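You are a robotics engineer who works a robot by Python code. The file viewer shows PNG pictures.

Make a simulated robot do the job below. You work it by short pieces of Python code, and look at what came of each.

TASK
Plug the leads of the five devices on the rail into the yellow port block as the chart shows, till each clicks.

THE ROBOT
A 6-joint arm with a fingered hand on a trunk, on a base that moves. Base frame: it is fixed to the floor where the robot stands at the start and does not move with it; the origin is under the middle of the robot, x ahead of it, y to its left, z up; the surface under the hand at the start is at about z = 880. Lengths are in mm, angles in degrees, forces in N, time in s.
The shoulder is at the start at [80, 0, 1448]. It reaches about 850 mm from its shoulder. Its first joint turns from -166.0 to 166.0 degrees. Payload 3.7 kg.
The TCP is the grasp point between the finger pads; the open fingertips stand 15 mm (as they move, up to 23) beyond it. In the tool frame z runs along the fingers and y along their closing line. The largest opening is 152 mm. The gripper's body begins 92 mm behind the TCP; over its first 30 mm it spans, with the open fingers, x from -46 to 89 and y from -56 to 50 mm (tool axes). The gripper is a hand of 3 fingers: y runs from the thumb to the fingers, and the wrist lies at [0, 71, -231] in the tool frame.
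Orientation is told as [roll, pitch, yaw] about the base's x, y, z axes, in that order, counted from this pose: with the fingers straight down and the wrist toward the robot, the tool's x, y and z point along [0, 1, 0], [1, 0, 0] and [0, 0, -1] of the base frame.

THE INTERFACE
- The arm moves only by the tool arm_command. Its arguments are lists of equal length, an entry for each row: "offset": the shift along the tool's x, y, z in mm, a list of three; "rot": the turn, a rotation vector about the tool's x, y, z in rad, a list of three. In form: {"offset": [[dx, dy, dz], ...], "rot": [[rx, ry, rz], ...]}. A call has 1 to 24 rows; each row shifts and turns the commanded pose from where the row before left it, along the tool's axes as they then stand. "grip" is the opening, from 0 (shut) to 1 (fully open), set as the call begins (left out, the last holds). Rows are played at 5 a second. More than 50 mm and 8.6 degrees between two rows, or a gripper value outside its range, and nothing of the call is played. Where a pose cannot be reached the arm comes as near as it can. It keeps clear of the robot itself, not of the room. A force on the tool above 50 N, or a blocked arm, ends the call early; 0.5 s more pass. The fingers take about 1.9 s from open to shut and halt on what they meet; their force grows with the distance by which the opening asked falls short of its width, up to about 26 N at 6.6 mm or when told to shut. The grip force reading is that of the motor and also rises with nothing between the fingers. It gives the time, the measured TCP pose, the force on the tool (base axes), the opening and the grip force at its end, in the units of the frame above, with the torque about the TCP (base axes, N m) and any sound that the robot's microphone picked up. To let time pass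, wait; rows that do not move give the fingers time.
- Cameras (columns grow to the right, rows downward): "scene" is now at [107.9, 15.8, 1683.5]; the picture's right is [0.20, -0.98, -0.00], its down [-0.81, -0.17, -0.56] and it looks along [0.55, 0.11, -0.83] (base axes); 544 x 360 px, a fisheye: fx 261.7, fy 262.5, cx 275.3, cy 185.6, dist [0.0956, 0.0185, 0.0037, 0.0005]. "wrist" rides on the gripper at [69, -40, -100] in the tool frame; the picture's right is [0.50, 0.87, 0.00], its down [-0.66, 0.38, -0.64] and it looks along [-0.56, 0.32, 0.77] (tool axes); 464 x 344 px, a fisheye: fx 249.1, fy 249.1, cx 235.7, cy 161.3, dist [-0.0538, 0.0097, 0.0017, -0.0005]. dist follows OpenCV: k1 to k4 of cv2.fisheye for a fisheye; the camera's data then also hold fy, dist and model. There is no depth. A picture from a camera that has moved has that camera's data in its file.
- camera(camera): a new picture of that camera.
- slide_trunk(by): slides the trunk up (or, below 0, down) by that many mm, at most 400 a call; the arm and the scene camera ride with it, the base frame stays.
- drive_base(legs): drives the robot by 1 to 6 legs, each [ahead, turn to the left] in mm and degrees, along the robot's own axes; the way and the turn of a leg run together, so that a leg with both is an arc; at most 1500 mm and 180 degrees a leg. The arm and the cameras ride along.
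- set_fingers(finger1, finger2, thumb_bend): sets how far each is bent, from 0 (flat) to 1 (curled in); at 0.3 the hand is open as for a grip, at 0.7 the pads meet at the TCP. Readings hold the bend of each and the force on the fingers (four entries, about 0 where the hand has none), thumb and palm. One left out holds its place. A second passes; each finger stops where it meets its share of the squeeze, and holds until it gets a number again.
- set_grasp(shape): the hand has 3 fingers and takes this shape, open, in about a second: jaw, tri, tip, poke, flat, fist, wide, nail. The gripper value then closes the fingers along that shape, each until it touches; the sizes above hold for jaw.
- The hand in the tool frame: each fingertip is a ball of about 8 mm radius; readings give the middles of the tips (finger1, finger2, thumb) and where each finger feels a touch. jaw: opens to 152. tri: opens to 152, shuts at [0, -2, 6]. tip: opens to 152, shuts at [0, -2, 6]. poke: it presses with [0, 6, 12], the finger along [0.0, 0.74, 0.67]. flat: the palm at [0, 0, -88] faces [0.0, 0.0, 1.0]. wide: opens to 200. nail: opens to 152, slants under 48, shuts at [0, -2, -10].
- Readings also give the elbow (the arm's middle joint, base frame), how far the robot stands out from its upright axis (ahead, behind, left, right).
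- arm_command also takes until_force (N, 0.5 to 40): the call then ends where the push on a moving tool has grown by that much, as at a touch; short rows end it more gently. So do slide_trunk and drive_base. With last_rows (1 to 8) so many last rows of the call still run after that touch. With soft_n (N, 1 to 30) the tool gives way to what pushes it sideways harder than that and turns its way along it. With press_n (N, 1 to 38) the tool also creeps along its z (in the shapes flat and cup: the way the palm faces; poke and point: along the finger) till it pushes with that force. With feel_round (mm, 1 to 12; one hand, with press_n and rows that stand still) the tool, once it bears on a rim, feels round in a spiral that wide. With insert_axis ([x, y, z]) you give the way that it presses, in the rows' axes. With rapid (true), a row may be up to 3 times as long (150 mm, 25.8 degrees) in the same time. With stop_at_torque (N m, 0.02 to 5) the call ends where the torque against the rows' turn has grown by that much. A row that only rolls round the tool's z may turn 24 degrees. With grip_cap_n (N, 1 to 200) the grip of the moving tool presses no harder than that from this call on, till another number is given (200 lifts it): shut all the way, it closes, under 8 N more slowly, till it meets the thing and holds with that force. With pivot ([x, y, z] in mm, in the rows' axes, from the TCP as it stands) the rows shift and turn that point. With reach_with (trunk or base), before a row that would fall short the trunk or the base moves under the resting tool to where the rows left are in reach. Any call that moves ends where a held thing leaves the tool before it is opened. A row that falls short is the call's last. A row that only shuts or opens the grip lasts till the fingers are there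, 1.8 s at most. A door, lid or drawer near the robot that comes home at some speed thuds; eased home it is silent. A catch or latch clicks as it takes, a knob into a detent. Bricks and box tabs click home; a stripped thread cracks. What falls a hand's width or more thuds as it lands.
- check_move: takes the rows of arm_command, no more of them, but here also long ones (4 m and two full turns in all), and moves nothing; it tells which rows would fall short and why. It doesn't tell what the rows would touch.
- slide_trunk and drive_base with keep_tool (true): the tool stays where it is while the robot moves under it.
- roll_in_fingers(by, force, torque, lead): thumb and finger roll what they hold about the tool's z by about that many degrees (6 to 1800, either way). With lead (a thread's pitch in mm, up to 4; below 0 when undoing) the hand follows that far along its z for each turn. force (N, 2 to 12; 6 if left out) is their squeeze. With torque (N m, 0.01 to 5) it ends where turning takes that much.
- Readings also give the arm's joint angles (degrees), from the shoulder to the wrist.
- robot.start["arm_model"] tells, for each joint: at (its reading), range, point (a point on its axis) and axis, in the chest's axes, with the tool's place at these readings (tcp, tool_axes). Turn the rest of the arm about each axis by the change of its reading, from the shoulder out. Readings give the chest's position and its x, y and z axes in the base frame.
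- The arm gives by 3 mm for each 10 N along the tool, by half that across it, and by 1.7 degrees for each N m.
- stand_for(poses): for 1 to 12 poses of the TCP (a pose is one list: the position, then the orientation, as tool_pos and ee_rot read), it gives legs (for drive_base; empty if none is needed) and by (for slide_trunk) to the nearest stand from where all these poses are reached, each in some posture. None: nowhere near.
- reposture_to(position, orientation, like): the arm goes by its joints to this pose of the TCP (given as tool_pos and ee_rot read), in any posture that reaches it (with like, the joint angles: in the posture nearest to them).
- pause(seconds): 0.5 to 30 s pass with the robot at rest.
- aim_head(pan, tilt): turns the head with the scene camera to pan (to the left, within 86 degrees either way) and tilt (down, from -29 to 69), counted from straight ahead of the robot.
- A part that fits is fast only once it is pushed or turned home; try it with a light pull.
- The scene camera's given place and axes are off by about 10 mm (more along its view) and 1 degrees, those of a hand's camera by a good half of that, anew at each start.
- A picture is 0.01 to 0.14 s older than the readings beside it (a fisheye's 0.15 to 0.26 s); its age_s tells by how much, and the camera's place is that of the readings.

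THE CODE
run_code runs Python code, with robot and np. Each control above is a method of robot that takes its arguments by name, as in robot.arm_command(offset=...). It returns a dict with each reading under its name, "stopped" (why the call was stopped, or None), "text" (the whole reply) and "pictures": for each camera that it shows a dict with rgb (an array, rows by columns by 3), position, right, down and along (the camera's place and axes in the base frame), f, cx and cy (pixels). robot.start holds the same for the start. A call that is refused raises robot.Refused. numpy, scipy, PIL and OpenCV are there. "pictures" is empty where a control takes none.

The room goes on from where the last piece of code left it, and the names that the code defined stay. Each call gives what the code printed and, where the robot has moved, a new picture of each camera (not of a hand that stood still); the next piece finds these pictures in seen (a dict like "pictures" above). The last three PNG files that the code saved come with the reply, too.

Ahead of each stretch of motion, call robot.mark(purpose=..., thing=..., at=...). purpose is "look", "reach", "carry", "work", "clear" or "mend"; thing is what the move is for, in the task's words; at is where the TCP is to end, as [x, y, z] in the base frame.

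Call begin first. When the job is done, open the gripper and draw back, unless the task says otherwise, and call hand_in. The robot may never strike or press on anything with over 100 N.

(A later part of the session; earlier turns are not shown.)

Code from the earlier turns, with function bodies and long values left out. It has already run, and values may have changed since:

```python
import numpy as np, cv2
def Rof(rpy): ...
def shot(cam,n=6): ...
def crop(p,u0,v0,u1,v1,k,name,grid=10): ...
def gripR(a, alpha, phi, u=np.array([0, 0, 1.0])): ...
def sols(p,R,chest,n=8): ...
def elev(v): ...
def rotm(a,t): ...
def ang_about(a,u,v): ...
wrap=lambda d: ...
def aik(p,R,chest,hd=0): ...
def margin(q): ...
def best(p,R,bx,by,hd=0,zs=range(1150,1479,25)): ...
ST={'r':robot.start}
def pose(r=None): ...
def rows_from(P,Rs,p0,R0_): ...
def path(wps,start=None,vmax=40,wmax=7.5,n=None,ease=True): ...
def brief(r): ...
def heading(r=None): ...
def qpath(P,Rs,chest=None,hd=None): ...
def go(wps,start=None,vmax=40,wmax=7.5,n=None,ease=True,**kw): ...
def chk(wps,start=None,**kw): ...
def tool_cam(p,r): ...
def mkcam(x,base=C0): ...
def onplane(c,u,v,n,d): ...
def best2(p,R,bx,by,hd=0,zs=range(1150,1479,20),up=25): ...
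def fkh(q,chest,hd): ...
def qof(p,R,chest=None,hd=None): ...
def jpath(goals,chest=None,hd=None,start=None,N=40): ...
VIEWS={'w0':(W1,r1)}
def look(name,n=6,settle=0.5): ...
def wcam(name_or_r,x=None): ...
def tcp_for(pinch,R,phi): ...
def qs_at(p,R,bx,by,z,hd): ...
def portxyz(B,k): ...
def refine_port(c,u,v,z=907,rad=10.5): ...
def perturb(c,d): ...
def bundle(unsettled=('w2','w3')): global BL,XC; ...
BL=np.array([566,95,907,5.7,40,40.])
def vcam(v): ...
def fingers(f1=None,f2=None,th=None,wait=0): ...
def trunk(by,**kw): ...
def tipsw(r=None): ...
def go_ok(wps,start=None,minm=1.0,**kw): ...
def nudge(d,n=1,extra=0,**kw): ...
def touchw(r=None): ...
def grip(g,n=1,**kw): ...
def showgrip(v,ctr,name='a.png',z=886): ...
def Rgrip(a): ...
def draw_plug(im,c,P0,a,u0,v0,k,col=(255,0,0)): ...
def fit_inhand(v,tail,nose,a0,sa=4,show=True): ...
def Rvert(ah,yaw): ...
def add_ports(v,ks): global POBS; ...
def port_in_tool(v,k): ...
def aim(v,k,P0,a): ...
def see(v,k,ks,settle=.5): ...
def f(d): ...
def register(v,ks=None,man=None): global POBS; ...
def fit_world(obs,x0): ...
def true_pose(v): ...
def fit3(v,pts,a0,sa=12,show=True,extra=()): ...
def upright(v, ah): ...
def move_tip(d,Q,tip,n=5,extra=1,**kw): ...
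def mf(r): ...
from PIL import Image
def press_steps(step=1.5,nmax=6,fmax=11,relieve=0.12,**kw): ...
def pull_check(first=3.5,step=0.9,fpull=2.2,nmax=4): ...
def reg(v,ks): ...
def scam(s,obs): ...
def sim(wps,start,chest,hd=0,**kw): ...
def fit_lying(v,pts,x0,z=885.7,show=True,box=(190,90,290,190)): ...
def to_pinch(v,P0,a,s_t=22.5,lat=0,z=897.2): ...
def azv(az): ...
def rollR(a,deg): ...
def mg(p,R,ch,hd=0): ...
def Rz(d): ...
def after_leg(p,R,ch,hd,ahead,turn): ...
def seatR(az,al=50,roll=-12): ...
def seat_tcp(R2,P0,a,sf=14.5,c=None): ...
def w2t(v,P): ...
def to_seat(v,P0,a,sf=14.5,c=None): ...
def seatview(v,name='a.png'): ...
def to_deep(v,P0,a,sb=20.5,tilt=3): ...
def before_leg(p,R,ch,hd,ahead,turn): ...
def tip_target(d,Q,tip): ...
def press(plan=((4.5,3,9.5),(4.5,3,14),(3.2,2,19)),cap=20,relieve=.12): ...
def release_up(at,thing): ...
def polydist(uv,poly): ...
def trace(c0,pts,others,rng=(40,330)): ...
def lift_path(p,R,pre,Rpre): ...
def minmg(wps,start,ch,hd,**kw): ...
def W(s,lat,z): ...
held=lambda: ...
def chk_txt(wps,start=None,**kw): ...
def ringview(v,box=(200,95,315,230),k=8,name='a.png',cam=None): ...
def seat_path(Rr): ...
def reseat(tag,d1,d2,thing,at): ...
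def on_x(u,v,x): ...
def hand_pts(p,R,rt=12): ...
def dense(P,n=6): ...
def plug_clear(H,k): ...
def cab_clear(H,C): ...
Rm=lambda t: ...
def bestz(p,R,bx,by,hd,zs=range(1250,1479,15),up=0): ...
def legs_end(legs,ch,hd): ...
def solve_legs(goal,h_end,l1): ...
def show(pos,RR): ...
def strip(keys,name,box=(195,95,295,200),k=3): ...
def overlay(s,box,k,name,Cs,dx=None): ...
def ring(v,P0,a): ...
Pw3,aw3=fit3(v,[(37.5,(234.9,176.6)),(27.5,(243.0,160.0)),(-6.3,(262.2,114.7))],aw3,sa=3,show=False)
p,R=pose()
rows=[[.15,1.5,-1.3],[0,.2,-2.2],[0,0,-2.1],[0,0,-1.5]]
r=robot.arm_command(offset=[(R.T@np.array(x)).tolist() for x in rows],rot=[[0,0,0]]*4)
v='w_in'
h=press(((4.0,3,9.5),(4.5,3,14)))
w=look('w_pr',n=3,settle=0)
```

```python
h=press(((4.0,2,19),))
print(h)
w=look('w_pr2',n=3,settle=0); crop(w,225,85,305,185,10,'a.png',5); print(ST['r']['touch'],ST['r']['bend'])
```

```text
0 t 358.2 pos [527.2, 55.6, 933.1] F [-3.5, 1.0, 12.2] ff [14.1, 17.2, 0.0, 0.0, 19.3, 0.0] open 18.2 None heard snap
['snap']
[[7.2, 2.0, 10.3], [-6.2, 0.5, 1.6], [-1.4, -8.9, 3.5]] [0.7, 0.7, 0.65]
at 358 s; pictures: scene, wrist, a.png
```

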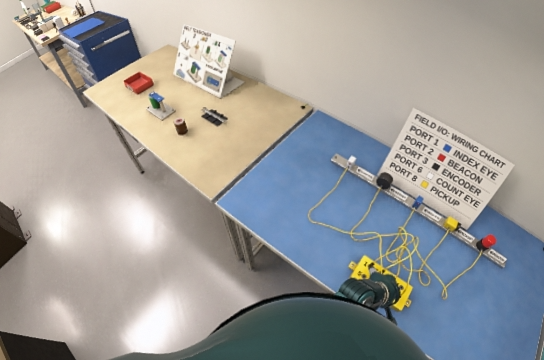

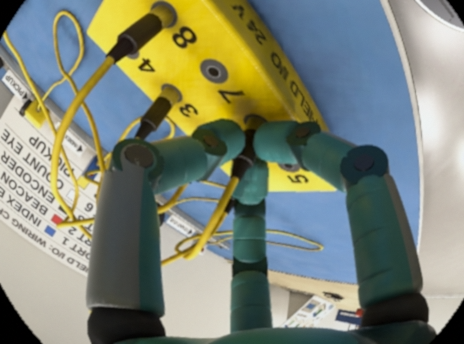

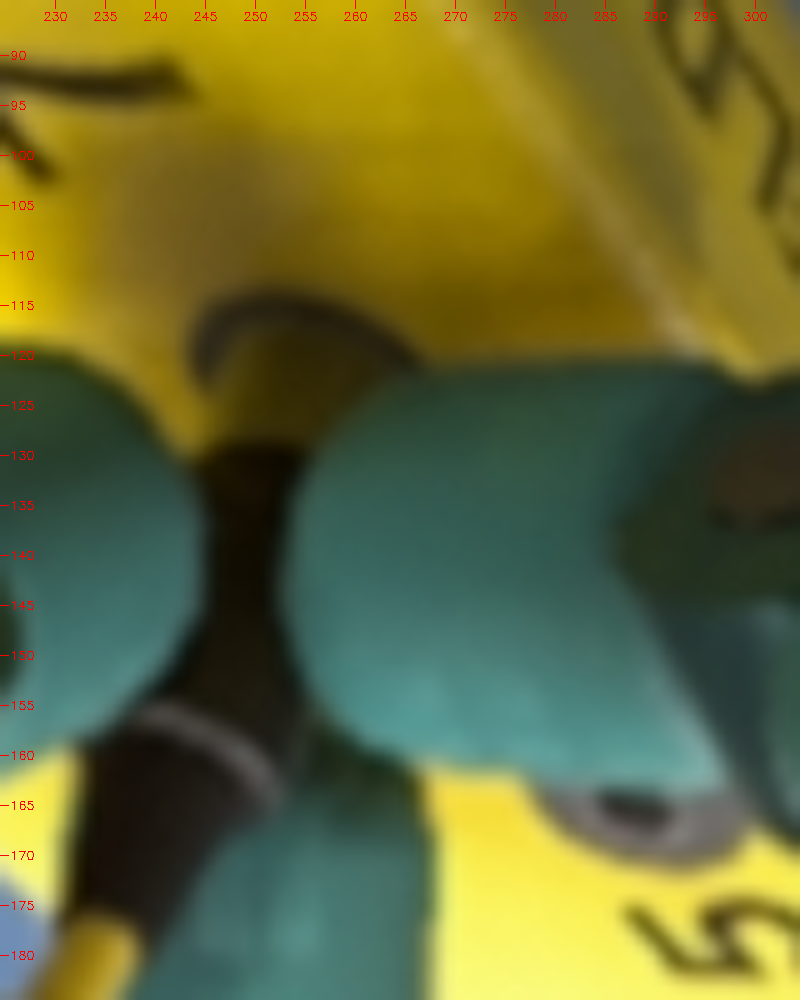

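```python
robot.mark(purpose='work',thing='light pull on count eye plug in port 6',at=[527.5,55.5,934.5])
r=pull_check(6.6,1.1,2.2,4)
w=look('w_pull',n=3,settle=0); crop(w,225,85,305,185,10,'a.png',5)
```

```text
0 t 359.1 pos [525.9, 55.1, 934.9] F [-0.7, -2.2, 1.7] ff [12.9, 17.1, 0.0, 0.0, 18.8, 0.1] None None
1 t 359.8 pos [527.5, 54.9, 934.6] F [0.1, -1.4, -0.8] ff [5.8, 11.4, 0.0, 0.0, 13.4, 0.0] None None
2 t 360.5 pos [527.6, 54.9, 934.7] F [-1.1, 0.0, -2.9] ff [6.5, 12.3, 0.0, 0.0, 14.3, 0.0] None None
at 360 s; pictures: scene, wrist, a.png
```

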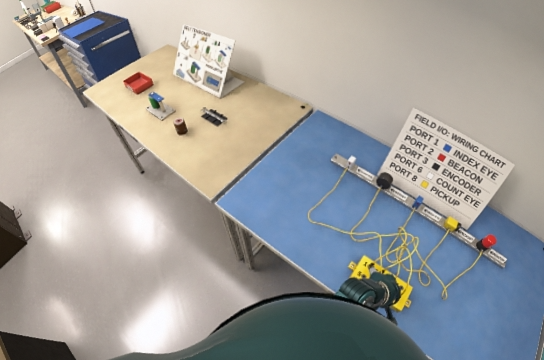

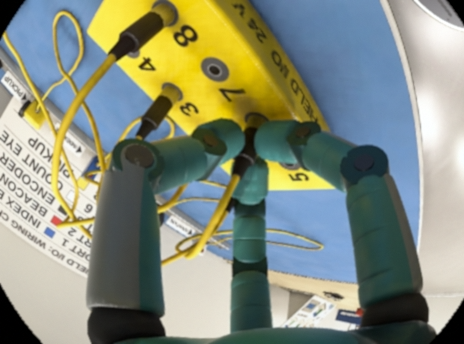

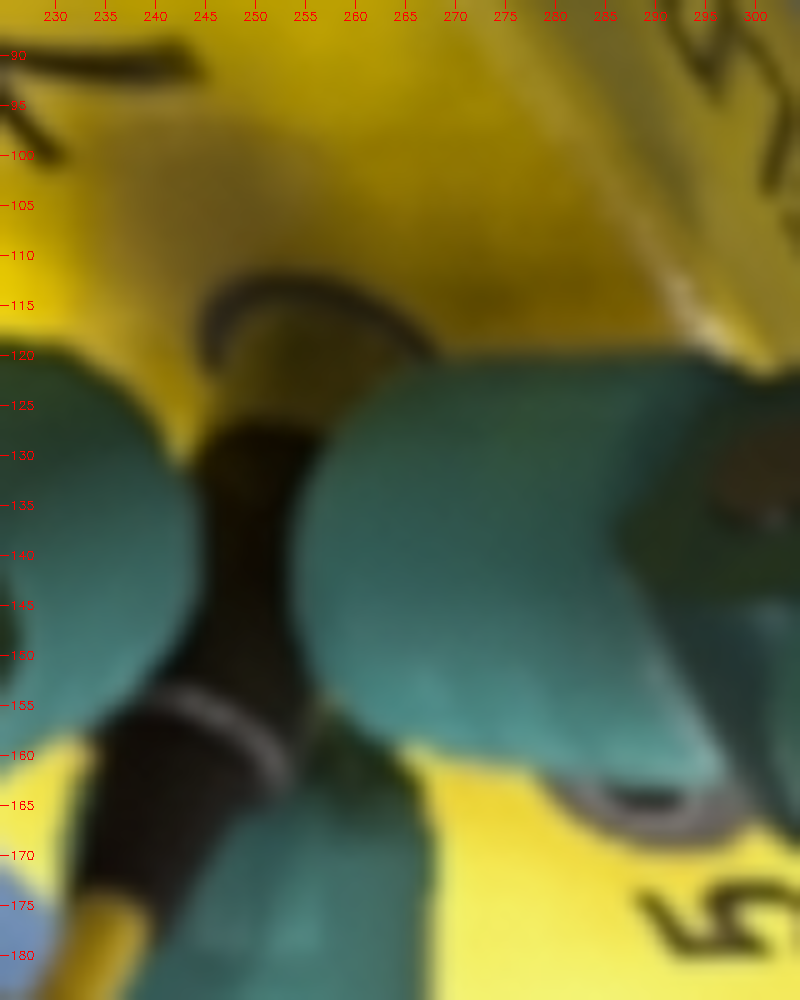

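```python
p,R=pose()
robot.mark(purpose='clear',thing='count eye plug',at=[490.0,45.0,1075.0])
rows=[[0,0,0],[0,0,0],[0,0,3],[0,0,8],[0,0,14],[-3,-1,20],[-8,-2,22],[-8,-2,13]]
r=robot.arm_command(offset=[(R.T@np.array(x,float)).tolist() for x in rows],rot=[[0,0,0]]*len(rows),grip=27/152); ST['r']=r; brief(r)
w=look('w_up',n=4,settle=0)
Image.fromarray(cv2.resize(w['rgb'],None,fx=2.5,fy=2.5,interpolation=cv2.INTER_CUBIC)).save('b.png')
```

```text
t 363.3 stop None pos [508.2, 50.6, 1015.2] rpy [-26.9, 9.2, 118.0] F [0.4, 0.4, 0.3] T [-0.04, 0.0, -0.01]
   q [39.2, -14.4, 0.0, 129.9, -27.2, -67.1, -117.0] chest [99.6, 70.5, 1465.3] bend [0.63, 0.64, 0.63] ff [0.0, 0.0, 0.1, 0.0, 0.0, 0.0] tips [[18.5, 10.9, 6.3], [-17.6, 10.4, 6.3], [0.7, -20.9, 6.3]]
   extra {"joints allow a turn about the tool's z of": [60.0, -30.0]}
at 363 s; pictures: scene, wrist, b.png
```

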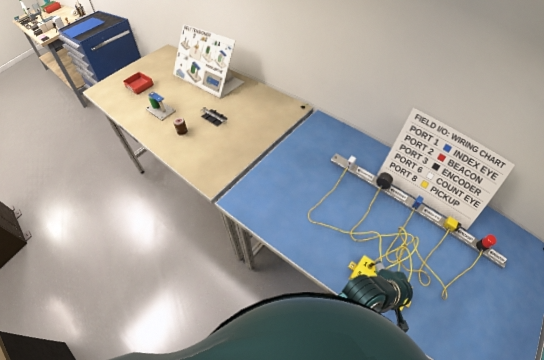

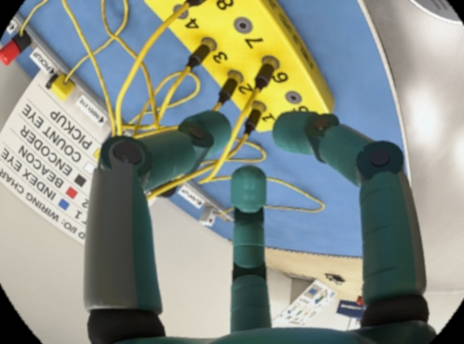

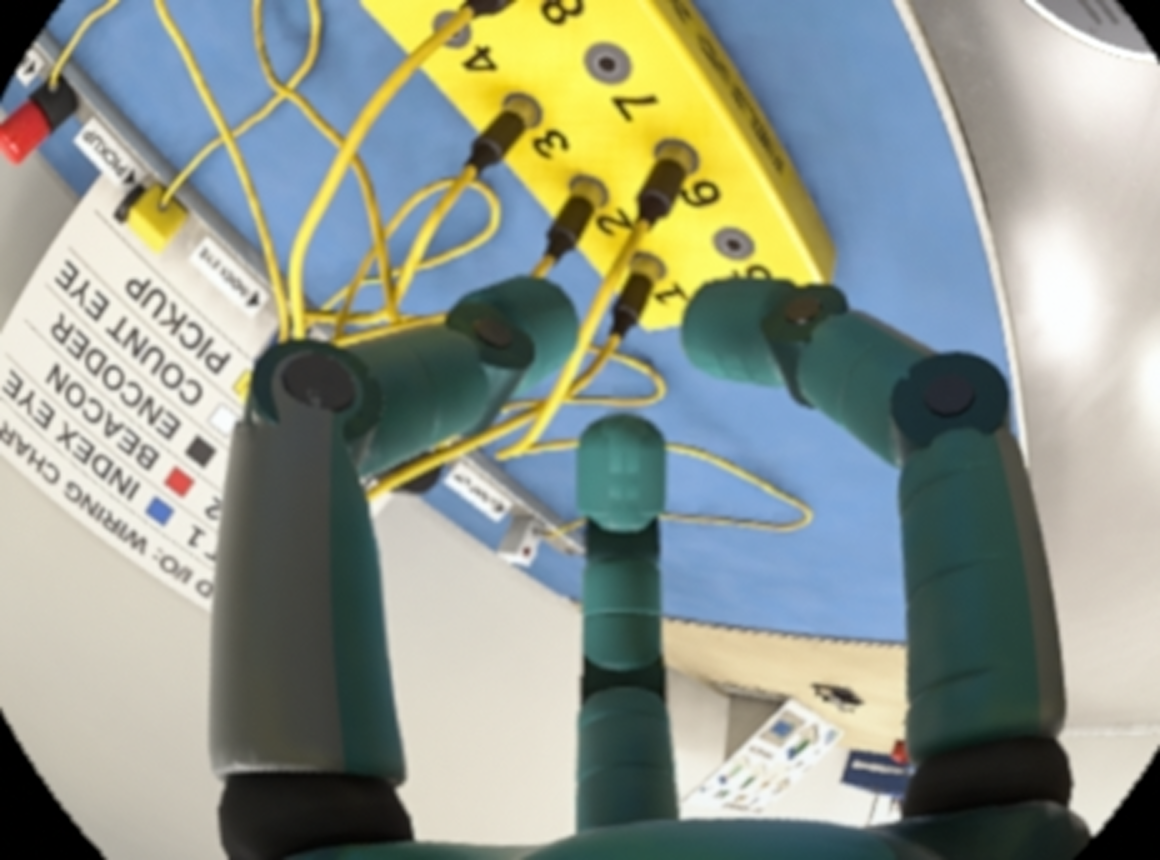

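```python
p,R=pose(); ch=np.array(ST['r']['chest position']); hd=heading()
best_=None
for pos,rp in (([495,48,1065],[-14,4,112]),([495,48,1060],[-8,2,112]),([500,48,1055],[-16,4,112])):
    wps=[(np.array(pos,float),Rof(rp))]; m=minmg(wps,(p,R),ch,hd); print(pos,rp,m)
    if m>2 and best_ is None: best_=wps
if best_ is not None and 'every row is in reach' in chk_txt(best_):
    end=after_leg(best_[0][0],best_[0][1],ch,hd,-130,0)[0]
    robot.mark(purpose='clear',thing='port block and leads',at=[round(float(x),1) for x in end])
    r=go_ok(best_,grip=1.0,n=6)
    w=look('fin0',n=6,settle=0)
    r=robot.drive_base(legs=[[-130,0]]); ST['r']=r; brief(r)
    s=shot('scene'); w=look('fin1',n=6,settle=0)
    crop(s,290,110,520,330,5,'a.png',10)
    Image.fromarray(cv2.resize(VIEWS['fin0'][0]['rgb'],None,fx=2.5,fy=2.5,interpolation=cv2.INTER_CUBIC)).save('b.png')
    Image.fromarray(cv2.resize(w['rgb'],None,fx=2.5,fy=2.5,interpolation=cv2.INTER_CUBIC)).save('c.png')
    print(ST['r']['text'])
```

```text
[495, 48, 1065] [-14, 4, 112] 12.083451046721962
[495, 48, 1060] [-8, 2, 112] 9.986807241232086
[500, 48, 1055] [-16, 4, 112] 13.389743903329077
every row is in reach
t 365.0 stop None pos [494.1, 48.1, 1065.6] rpy [-13.7, 3.7, 111.7] F [0.6, -0.5, -0.5] T [0.0, -0.04, 0.01]
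   q [34.4, -0.1, 0.0, 135.2, -34.9, -100.8, -126.1] chest [100.1, 70.4, 1465.3] bend [0.29, 0.3, 0.31] ff [0.0, 0.1, 0.1, 0.1, 0.0, 0.0] tips [[73.2, 42.0, 6.0], [-73.0, 41.9, 5.6], [0.0, -85.1, 5.7]]
   extra {"joints allow a turn about the tool's z of": [20.0, -40.0]}
t 366.9 stop None pos [388.2, -20.8, 1065.8] rpy [-13.7, 3.7, 111.8] F [1.2, 0.6, 0.3] T [-0.02, 0.02, 0.04]
   q [34.4, 0.0, 0.0, 135.2, -34.9, -100.8, -126.1] chest [-5.7, 0.7, 1466.0] bend [0.3, 0.3, 0.3] ff [0.0, 0.0, 0.1, 0.0, 0.0, 0.0] tips [[72.5, 41.9, 7.3], [-73.0, 41.9, 5.6], [-0.2, -84.0, 5.5]]
time_s: 366.9
tool_pos: [388.2, -20.8, 1065.8]
ee_rot: [-13.7, 3.7, 111.8]
wrist_force: [1.2, 0.6, 0.3]
torque: [-0.02, 0.02, 0.04]
opening: 151.7
finger_force: 0.1
shape: jaw
bend: [0.3, 0.3, 0.3]
finger forces: [0.0, 0.0, 0.1, 0.0, 0.0, 0.0]
fingertips: [[72.5, 41.9, 7.3], [-73.0, 41.9, 5.6], [-0.2, -84.0, 5.5]]
joint angles: [34.4, 0.0, 0.0, 135.2, -34.9, -100.8, -126.1]
elbow: [96.0, 43.9, 1124.6]
trunk travel left (down, up): [-826.0, 14.0]
robot x, y, heading: [-2.5, 2.1, 33.3]
stands out: [412.0, 268.0, 304.0, 327.0]
chest position: [-5.7, 0.7, 1466.0]
chest axes: [[0.8382, 0.5454, -0.0005], [-0.5454, 0.8382, 0.0], [0.0005, 0.0003, 1.0]]
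head pan, tilt: [11.5, 56.0]
at 367 s; pictures: scene, wrist, a.png, b.png, c.png
```

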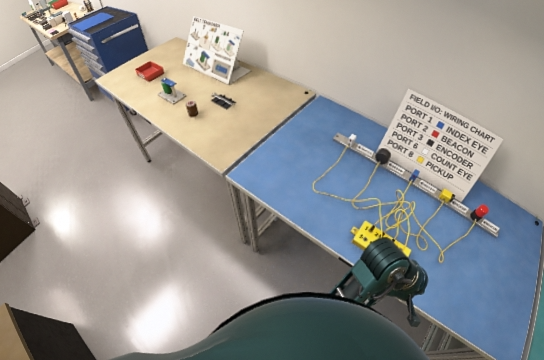

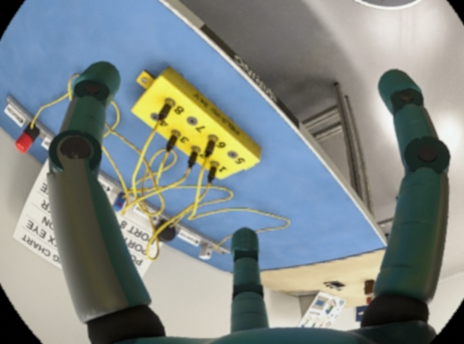

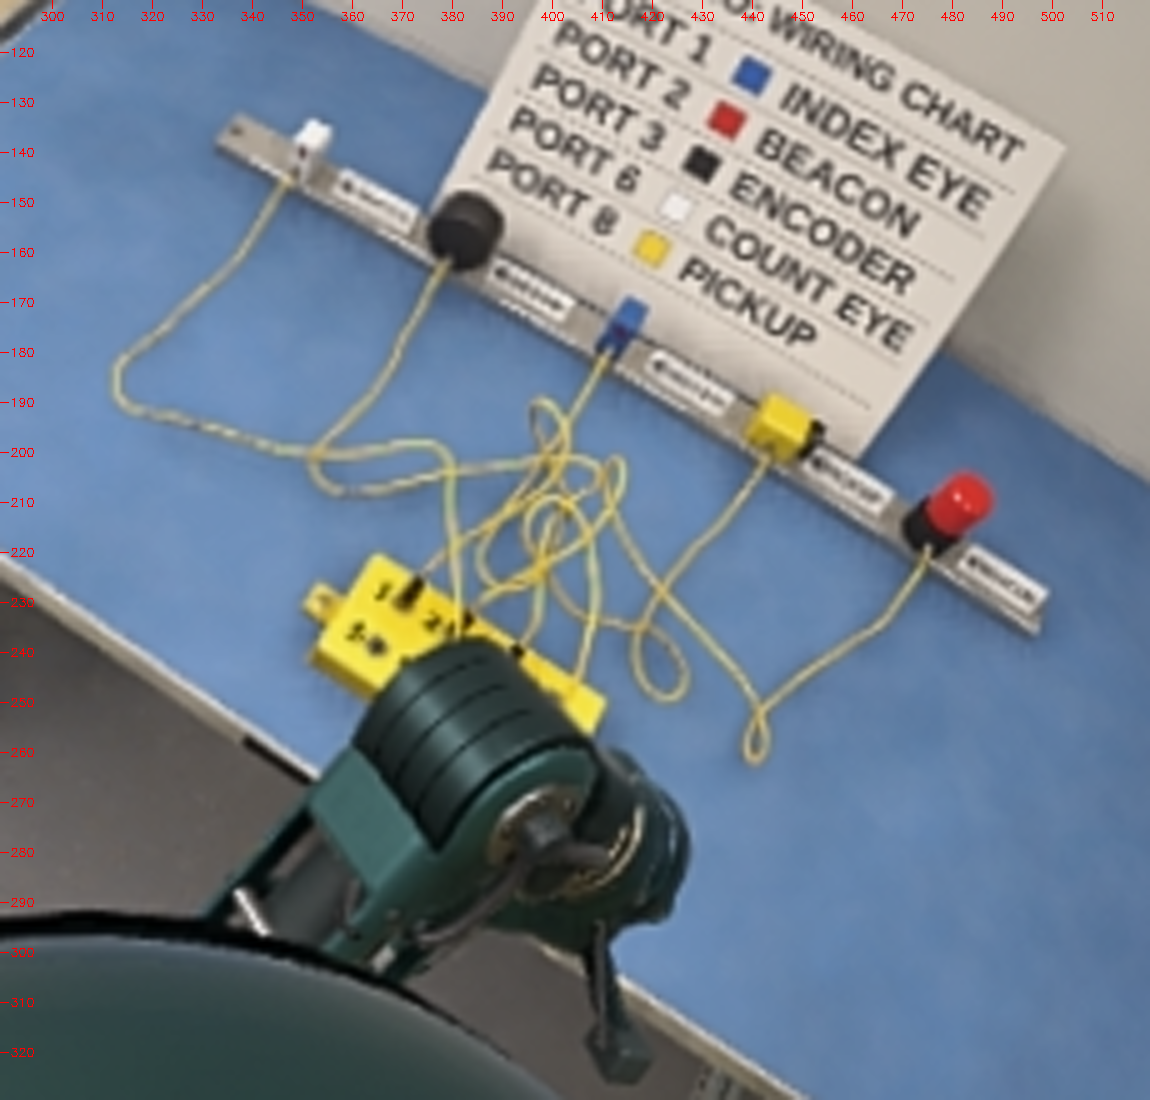

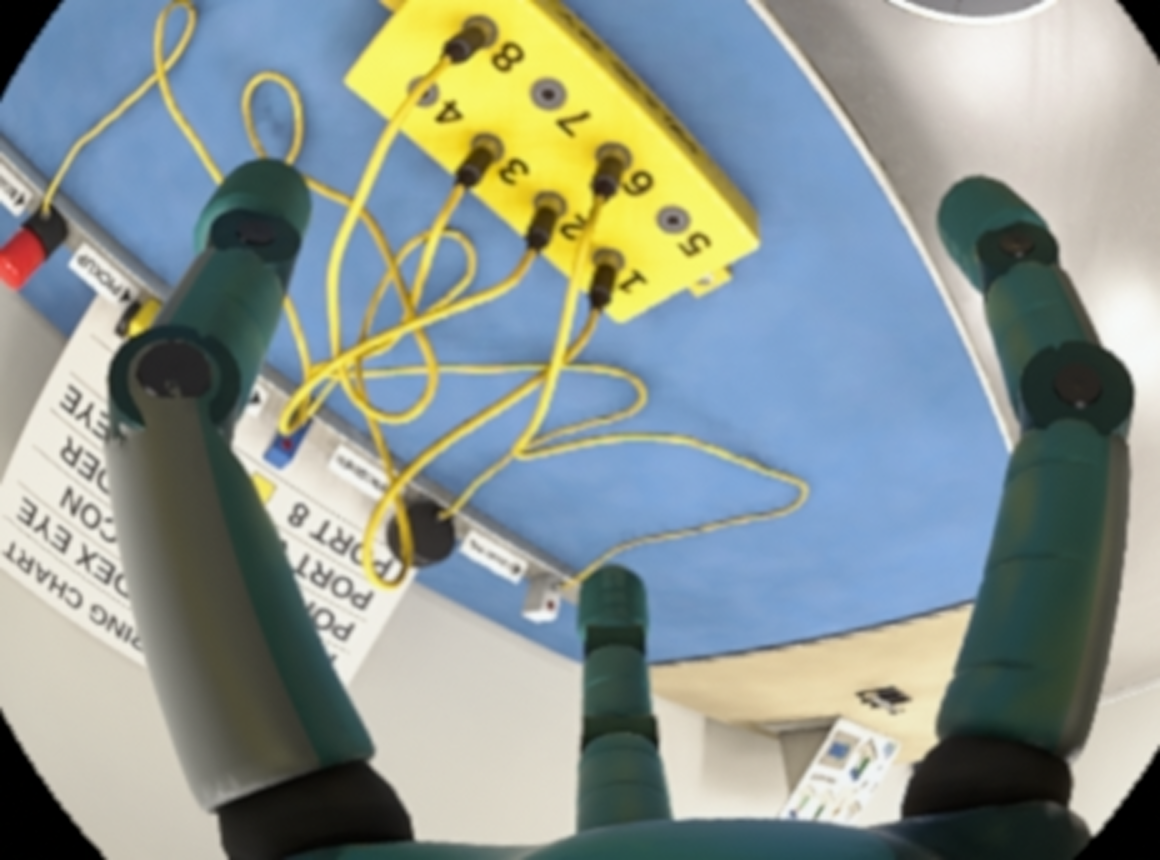

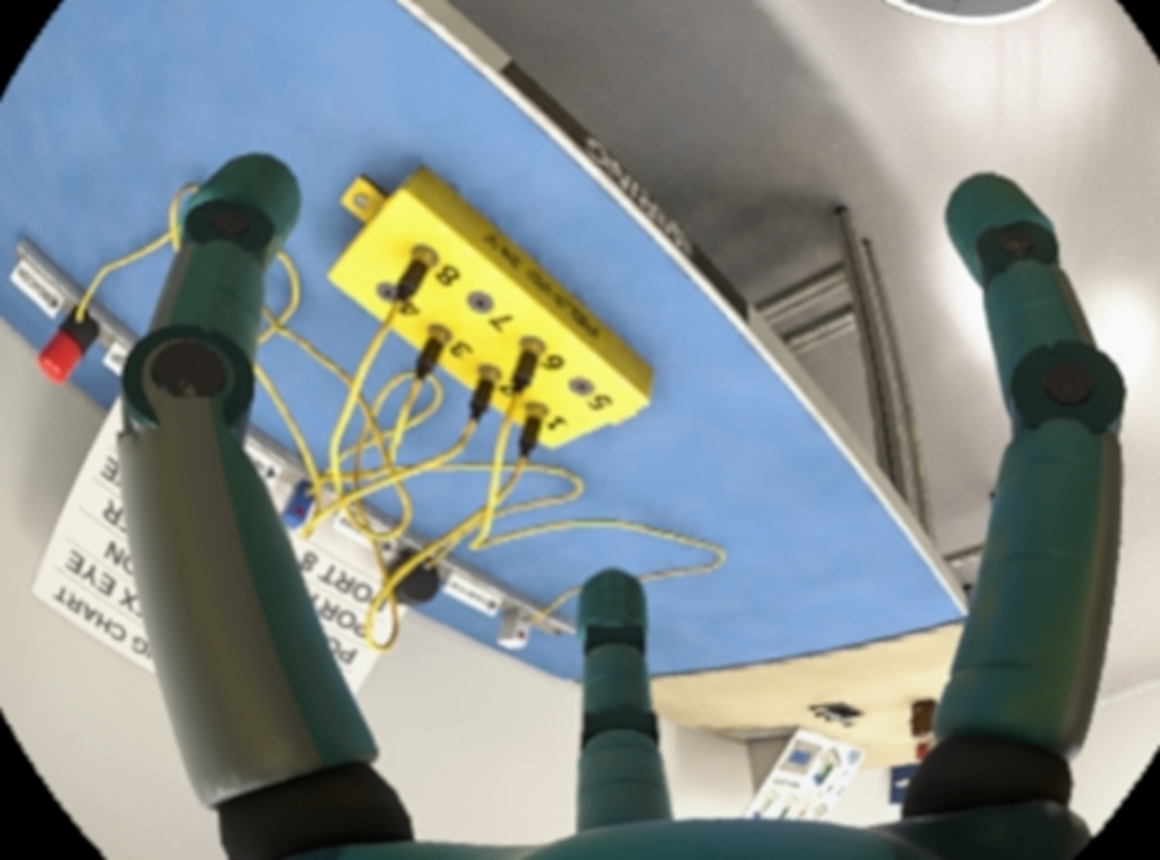

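```python
w=look('fin1',n=10,settle=0)
for v,box,k,name in (('fin0',(165,0,285,140),8,'a.png'),('fin1',(145,90,250,190),10,'b.png')):
    register(v,ks=[5,7]); c=vcam(v)
    im=crop(VIEWS[v][0],*box,k,None,10)
    for kk in (1,2,3,6,8): draw_plug(im,c,portxyz(BL,kk),np.array([1e-4,1e-4,-1.]),box[0],box[1],k)
    Image.fromarray(im).save(name)
crop(VIEWS['fin1'][0],145,90,250,190,10,'c.png',10)
```

```text
fin0 5 [268.83  87.54] [ 0.38 -0.57] 7.09
fin0 7 [218.86  37.19] [ 0.33 -1.27] 7.3
fin0 VD [ 0.81  0.58 -0.07  0.01 -0.05  0.03] res [-0.  -0.2 -0.   0.3]
fin1 5 [232.08 154.25] [-1.31  0.37] 6.24
fin1 7 [191.72 120.46] [-0.96  0.34] 6.7
Traceback (most recent call last):
  File "code246", line 3, in <module>
    register(v,ks=[5,7]); c=vcam(v)
    ~~~~~~~~^^^^^^^^^^^^
  File "code76", line 9, in register
    s=least_squares(f,np.zeros(6)); VD[v]=s.x; print(v,'VD',VD[v],'res',np.round(s.fun[:-6]*.3,1))
  File "code76", line 8, in f
    c=perturb(c0,d); return np.r_[np.concatenate([(proj(c,portxyz(BL,kk))-uv)/.3 for _,kk,uv in vs]),d[:3]/1.,d[3:]/.12]
                                  ~~~~~~~~~~~~~~^^^^^^^^^^^^^^^^^^^^^^^^^^^^^^^^^^^^^^^^^^^^^^^^^^^^
ValueError: need at least one array to concatenate
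at 367 s; pictures: a.png
```

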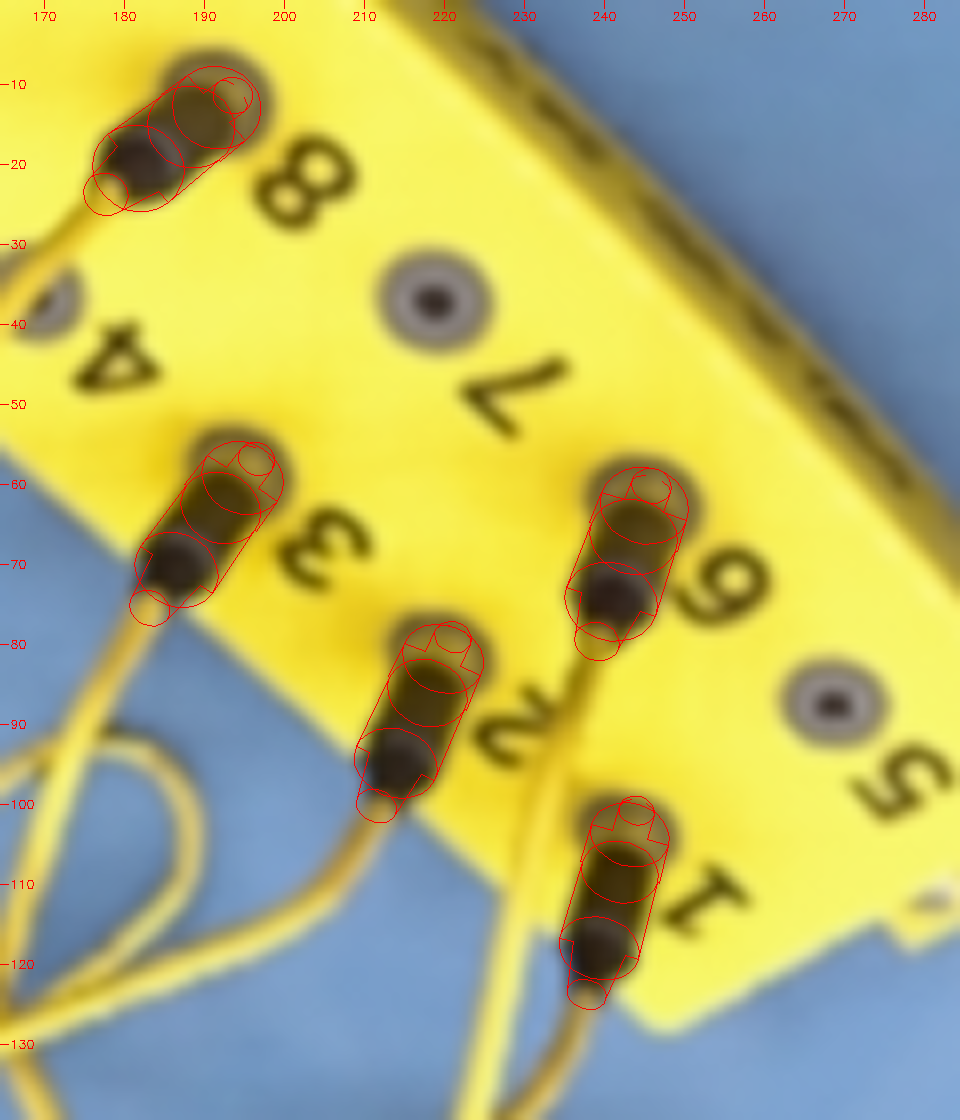

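```python
v='fin1'; box=(145,90,250,190); k=10
register(v,man={5:(232.08,154.25),7:(191.72,120.46)}); c=vcam(v)
im=crop(VIEWS[v][0],*box,k,None,10)
for kk in (1,2,3,6,8): draw_plug(im,c,portxyz(BL,kk),np.array([1e-4,1e-4,-1.]),box[0],box[1],k)
Image.fromarray(im).save('b.png')
```

```text
fin1 VD [-0.9   0.34 -0.3  -0.    0.07  0.07] res [ 0.2 -0.1 -0.1  0. ]
at 367 s; pictures: b.png
```

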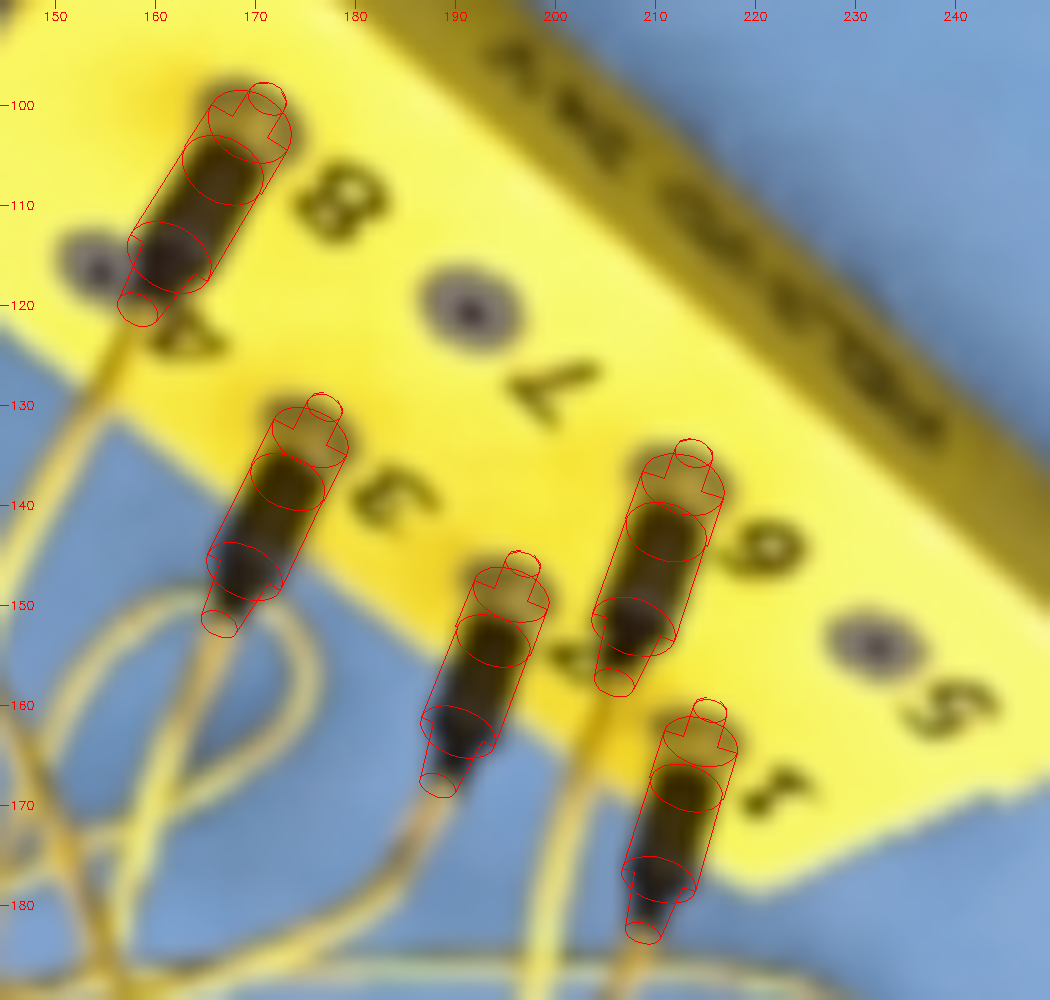

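Request:
hand_in()

```text
Handed in.
```

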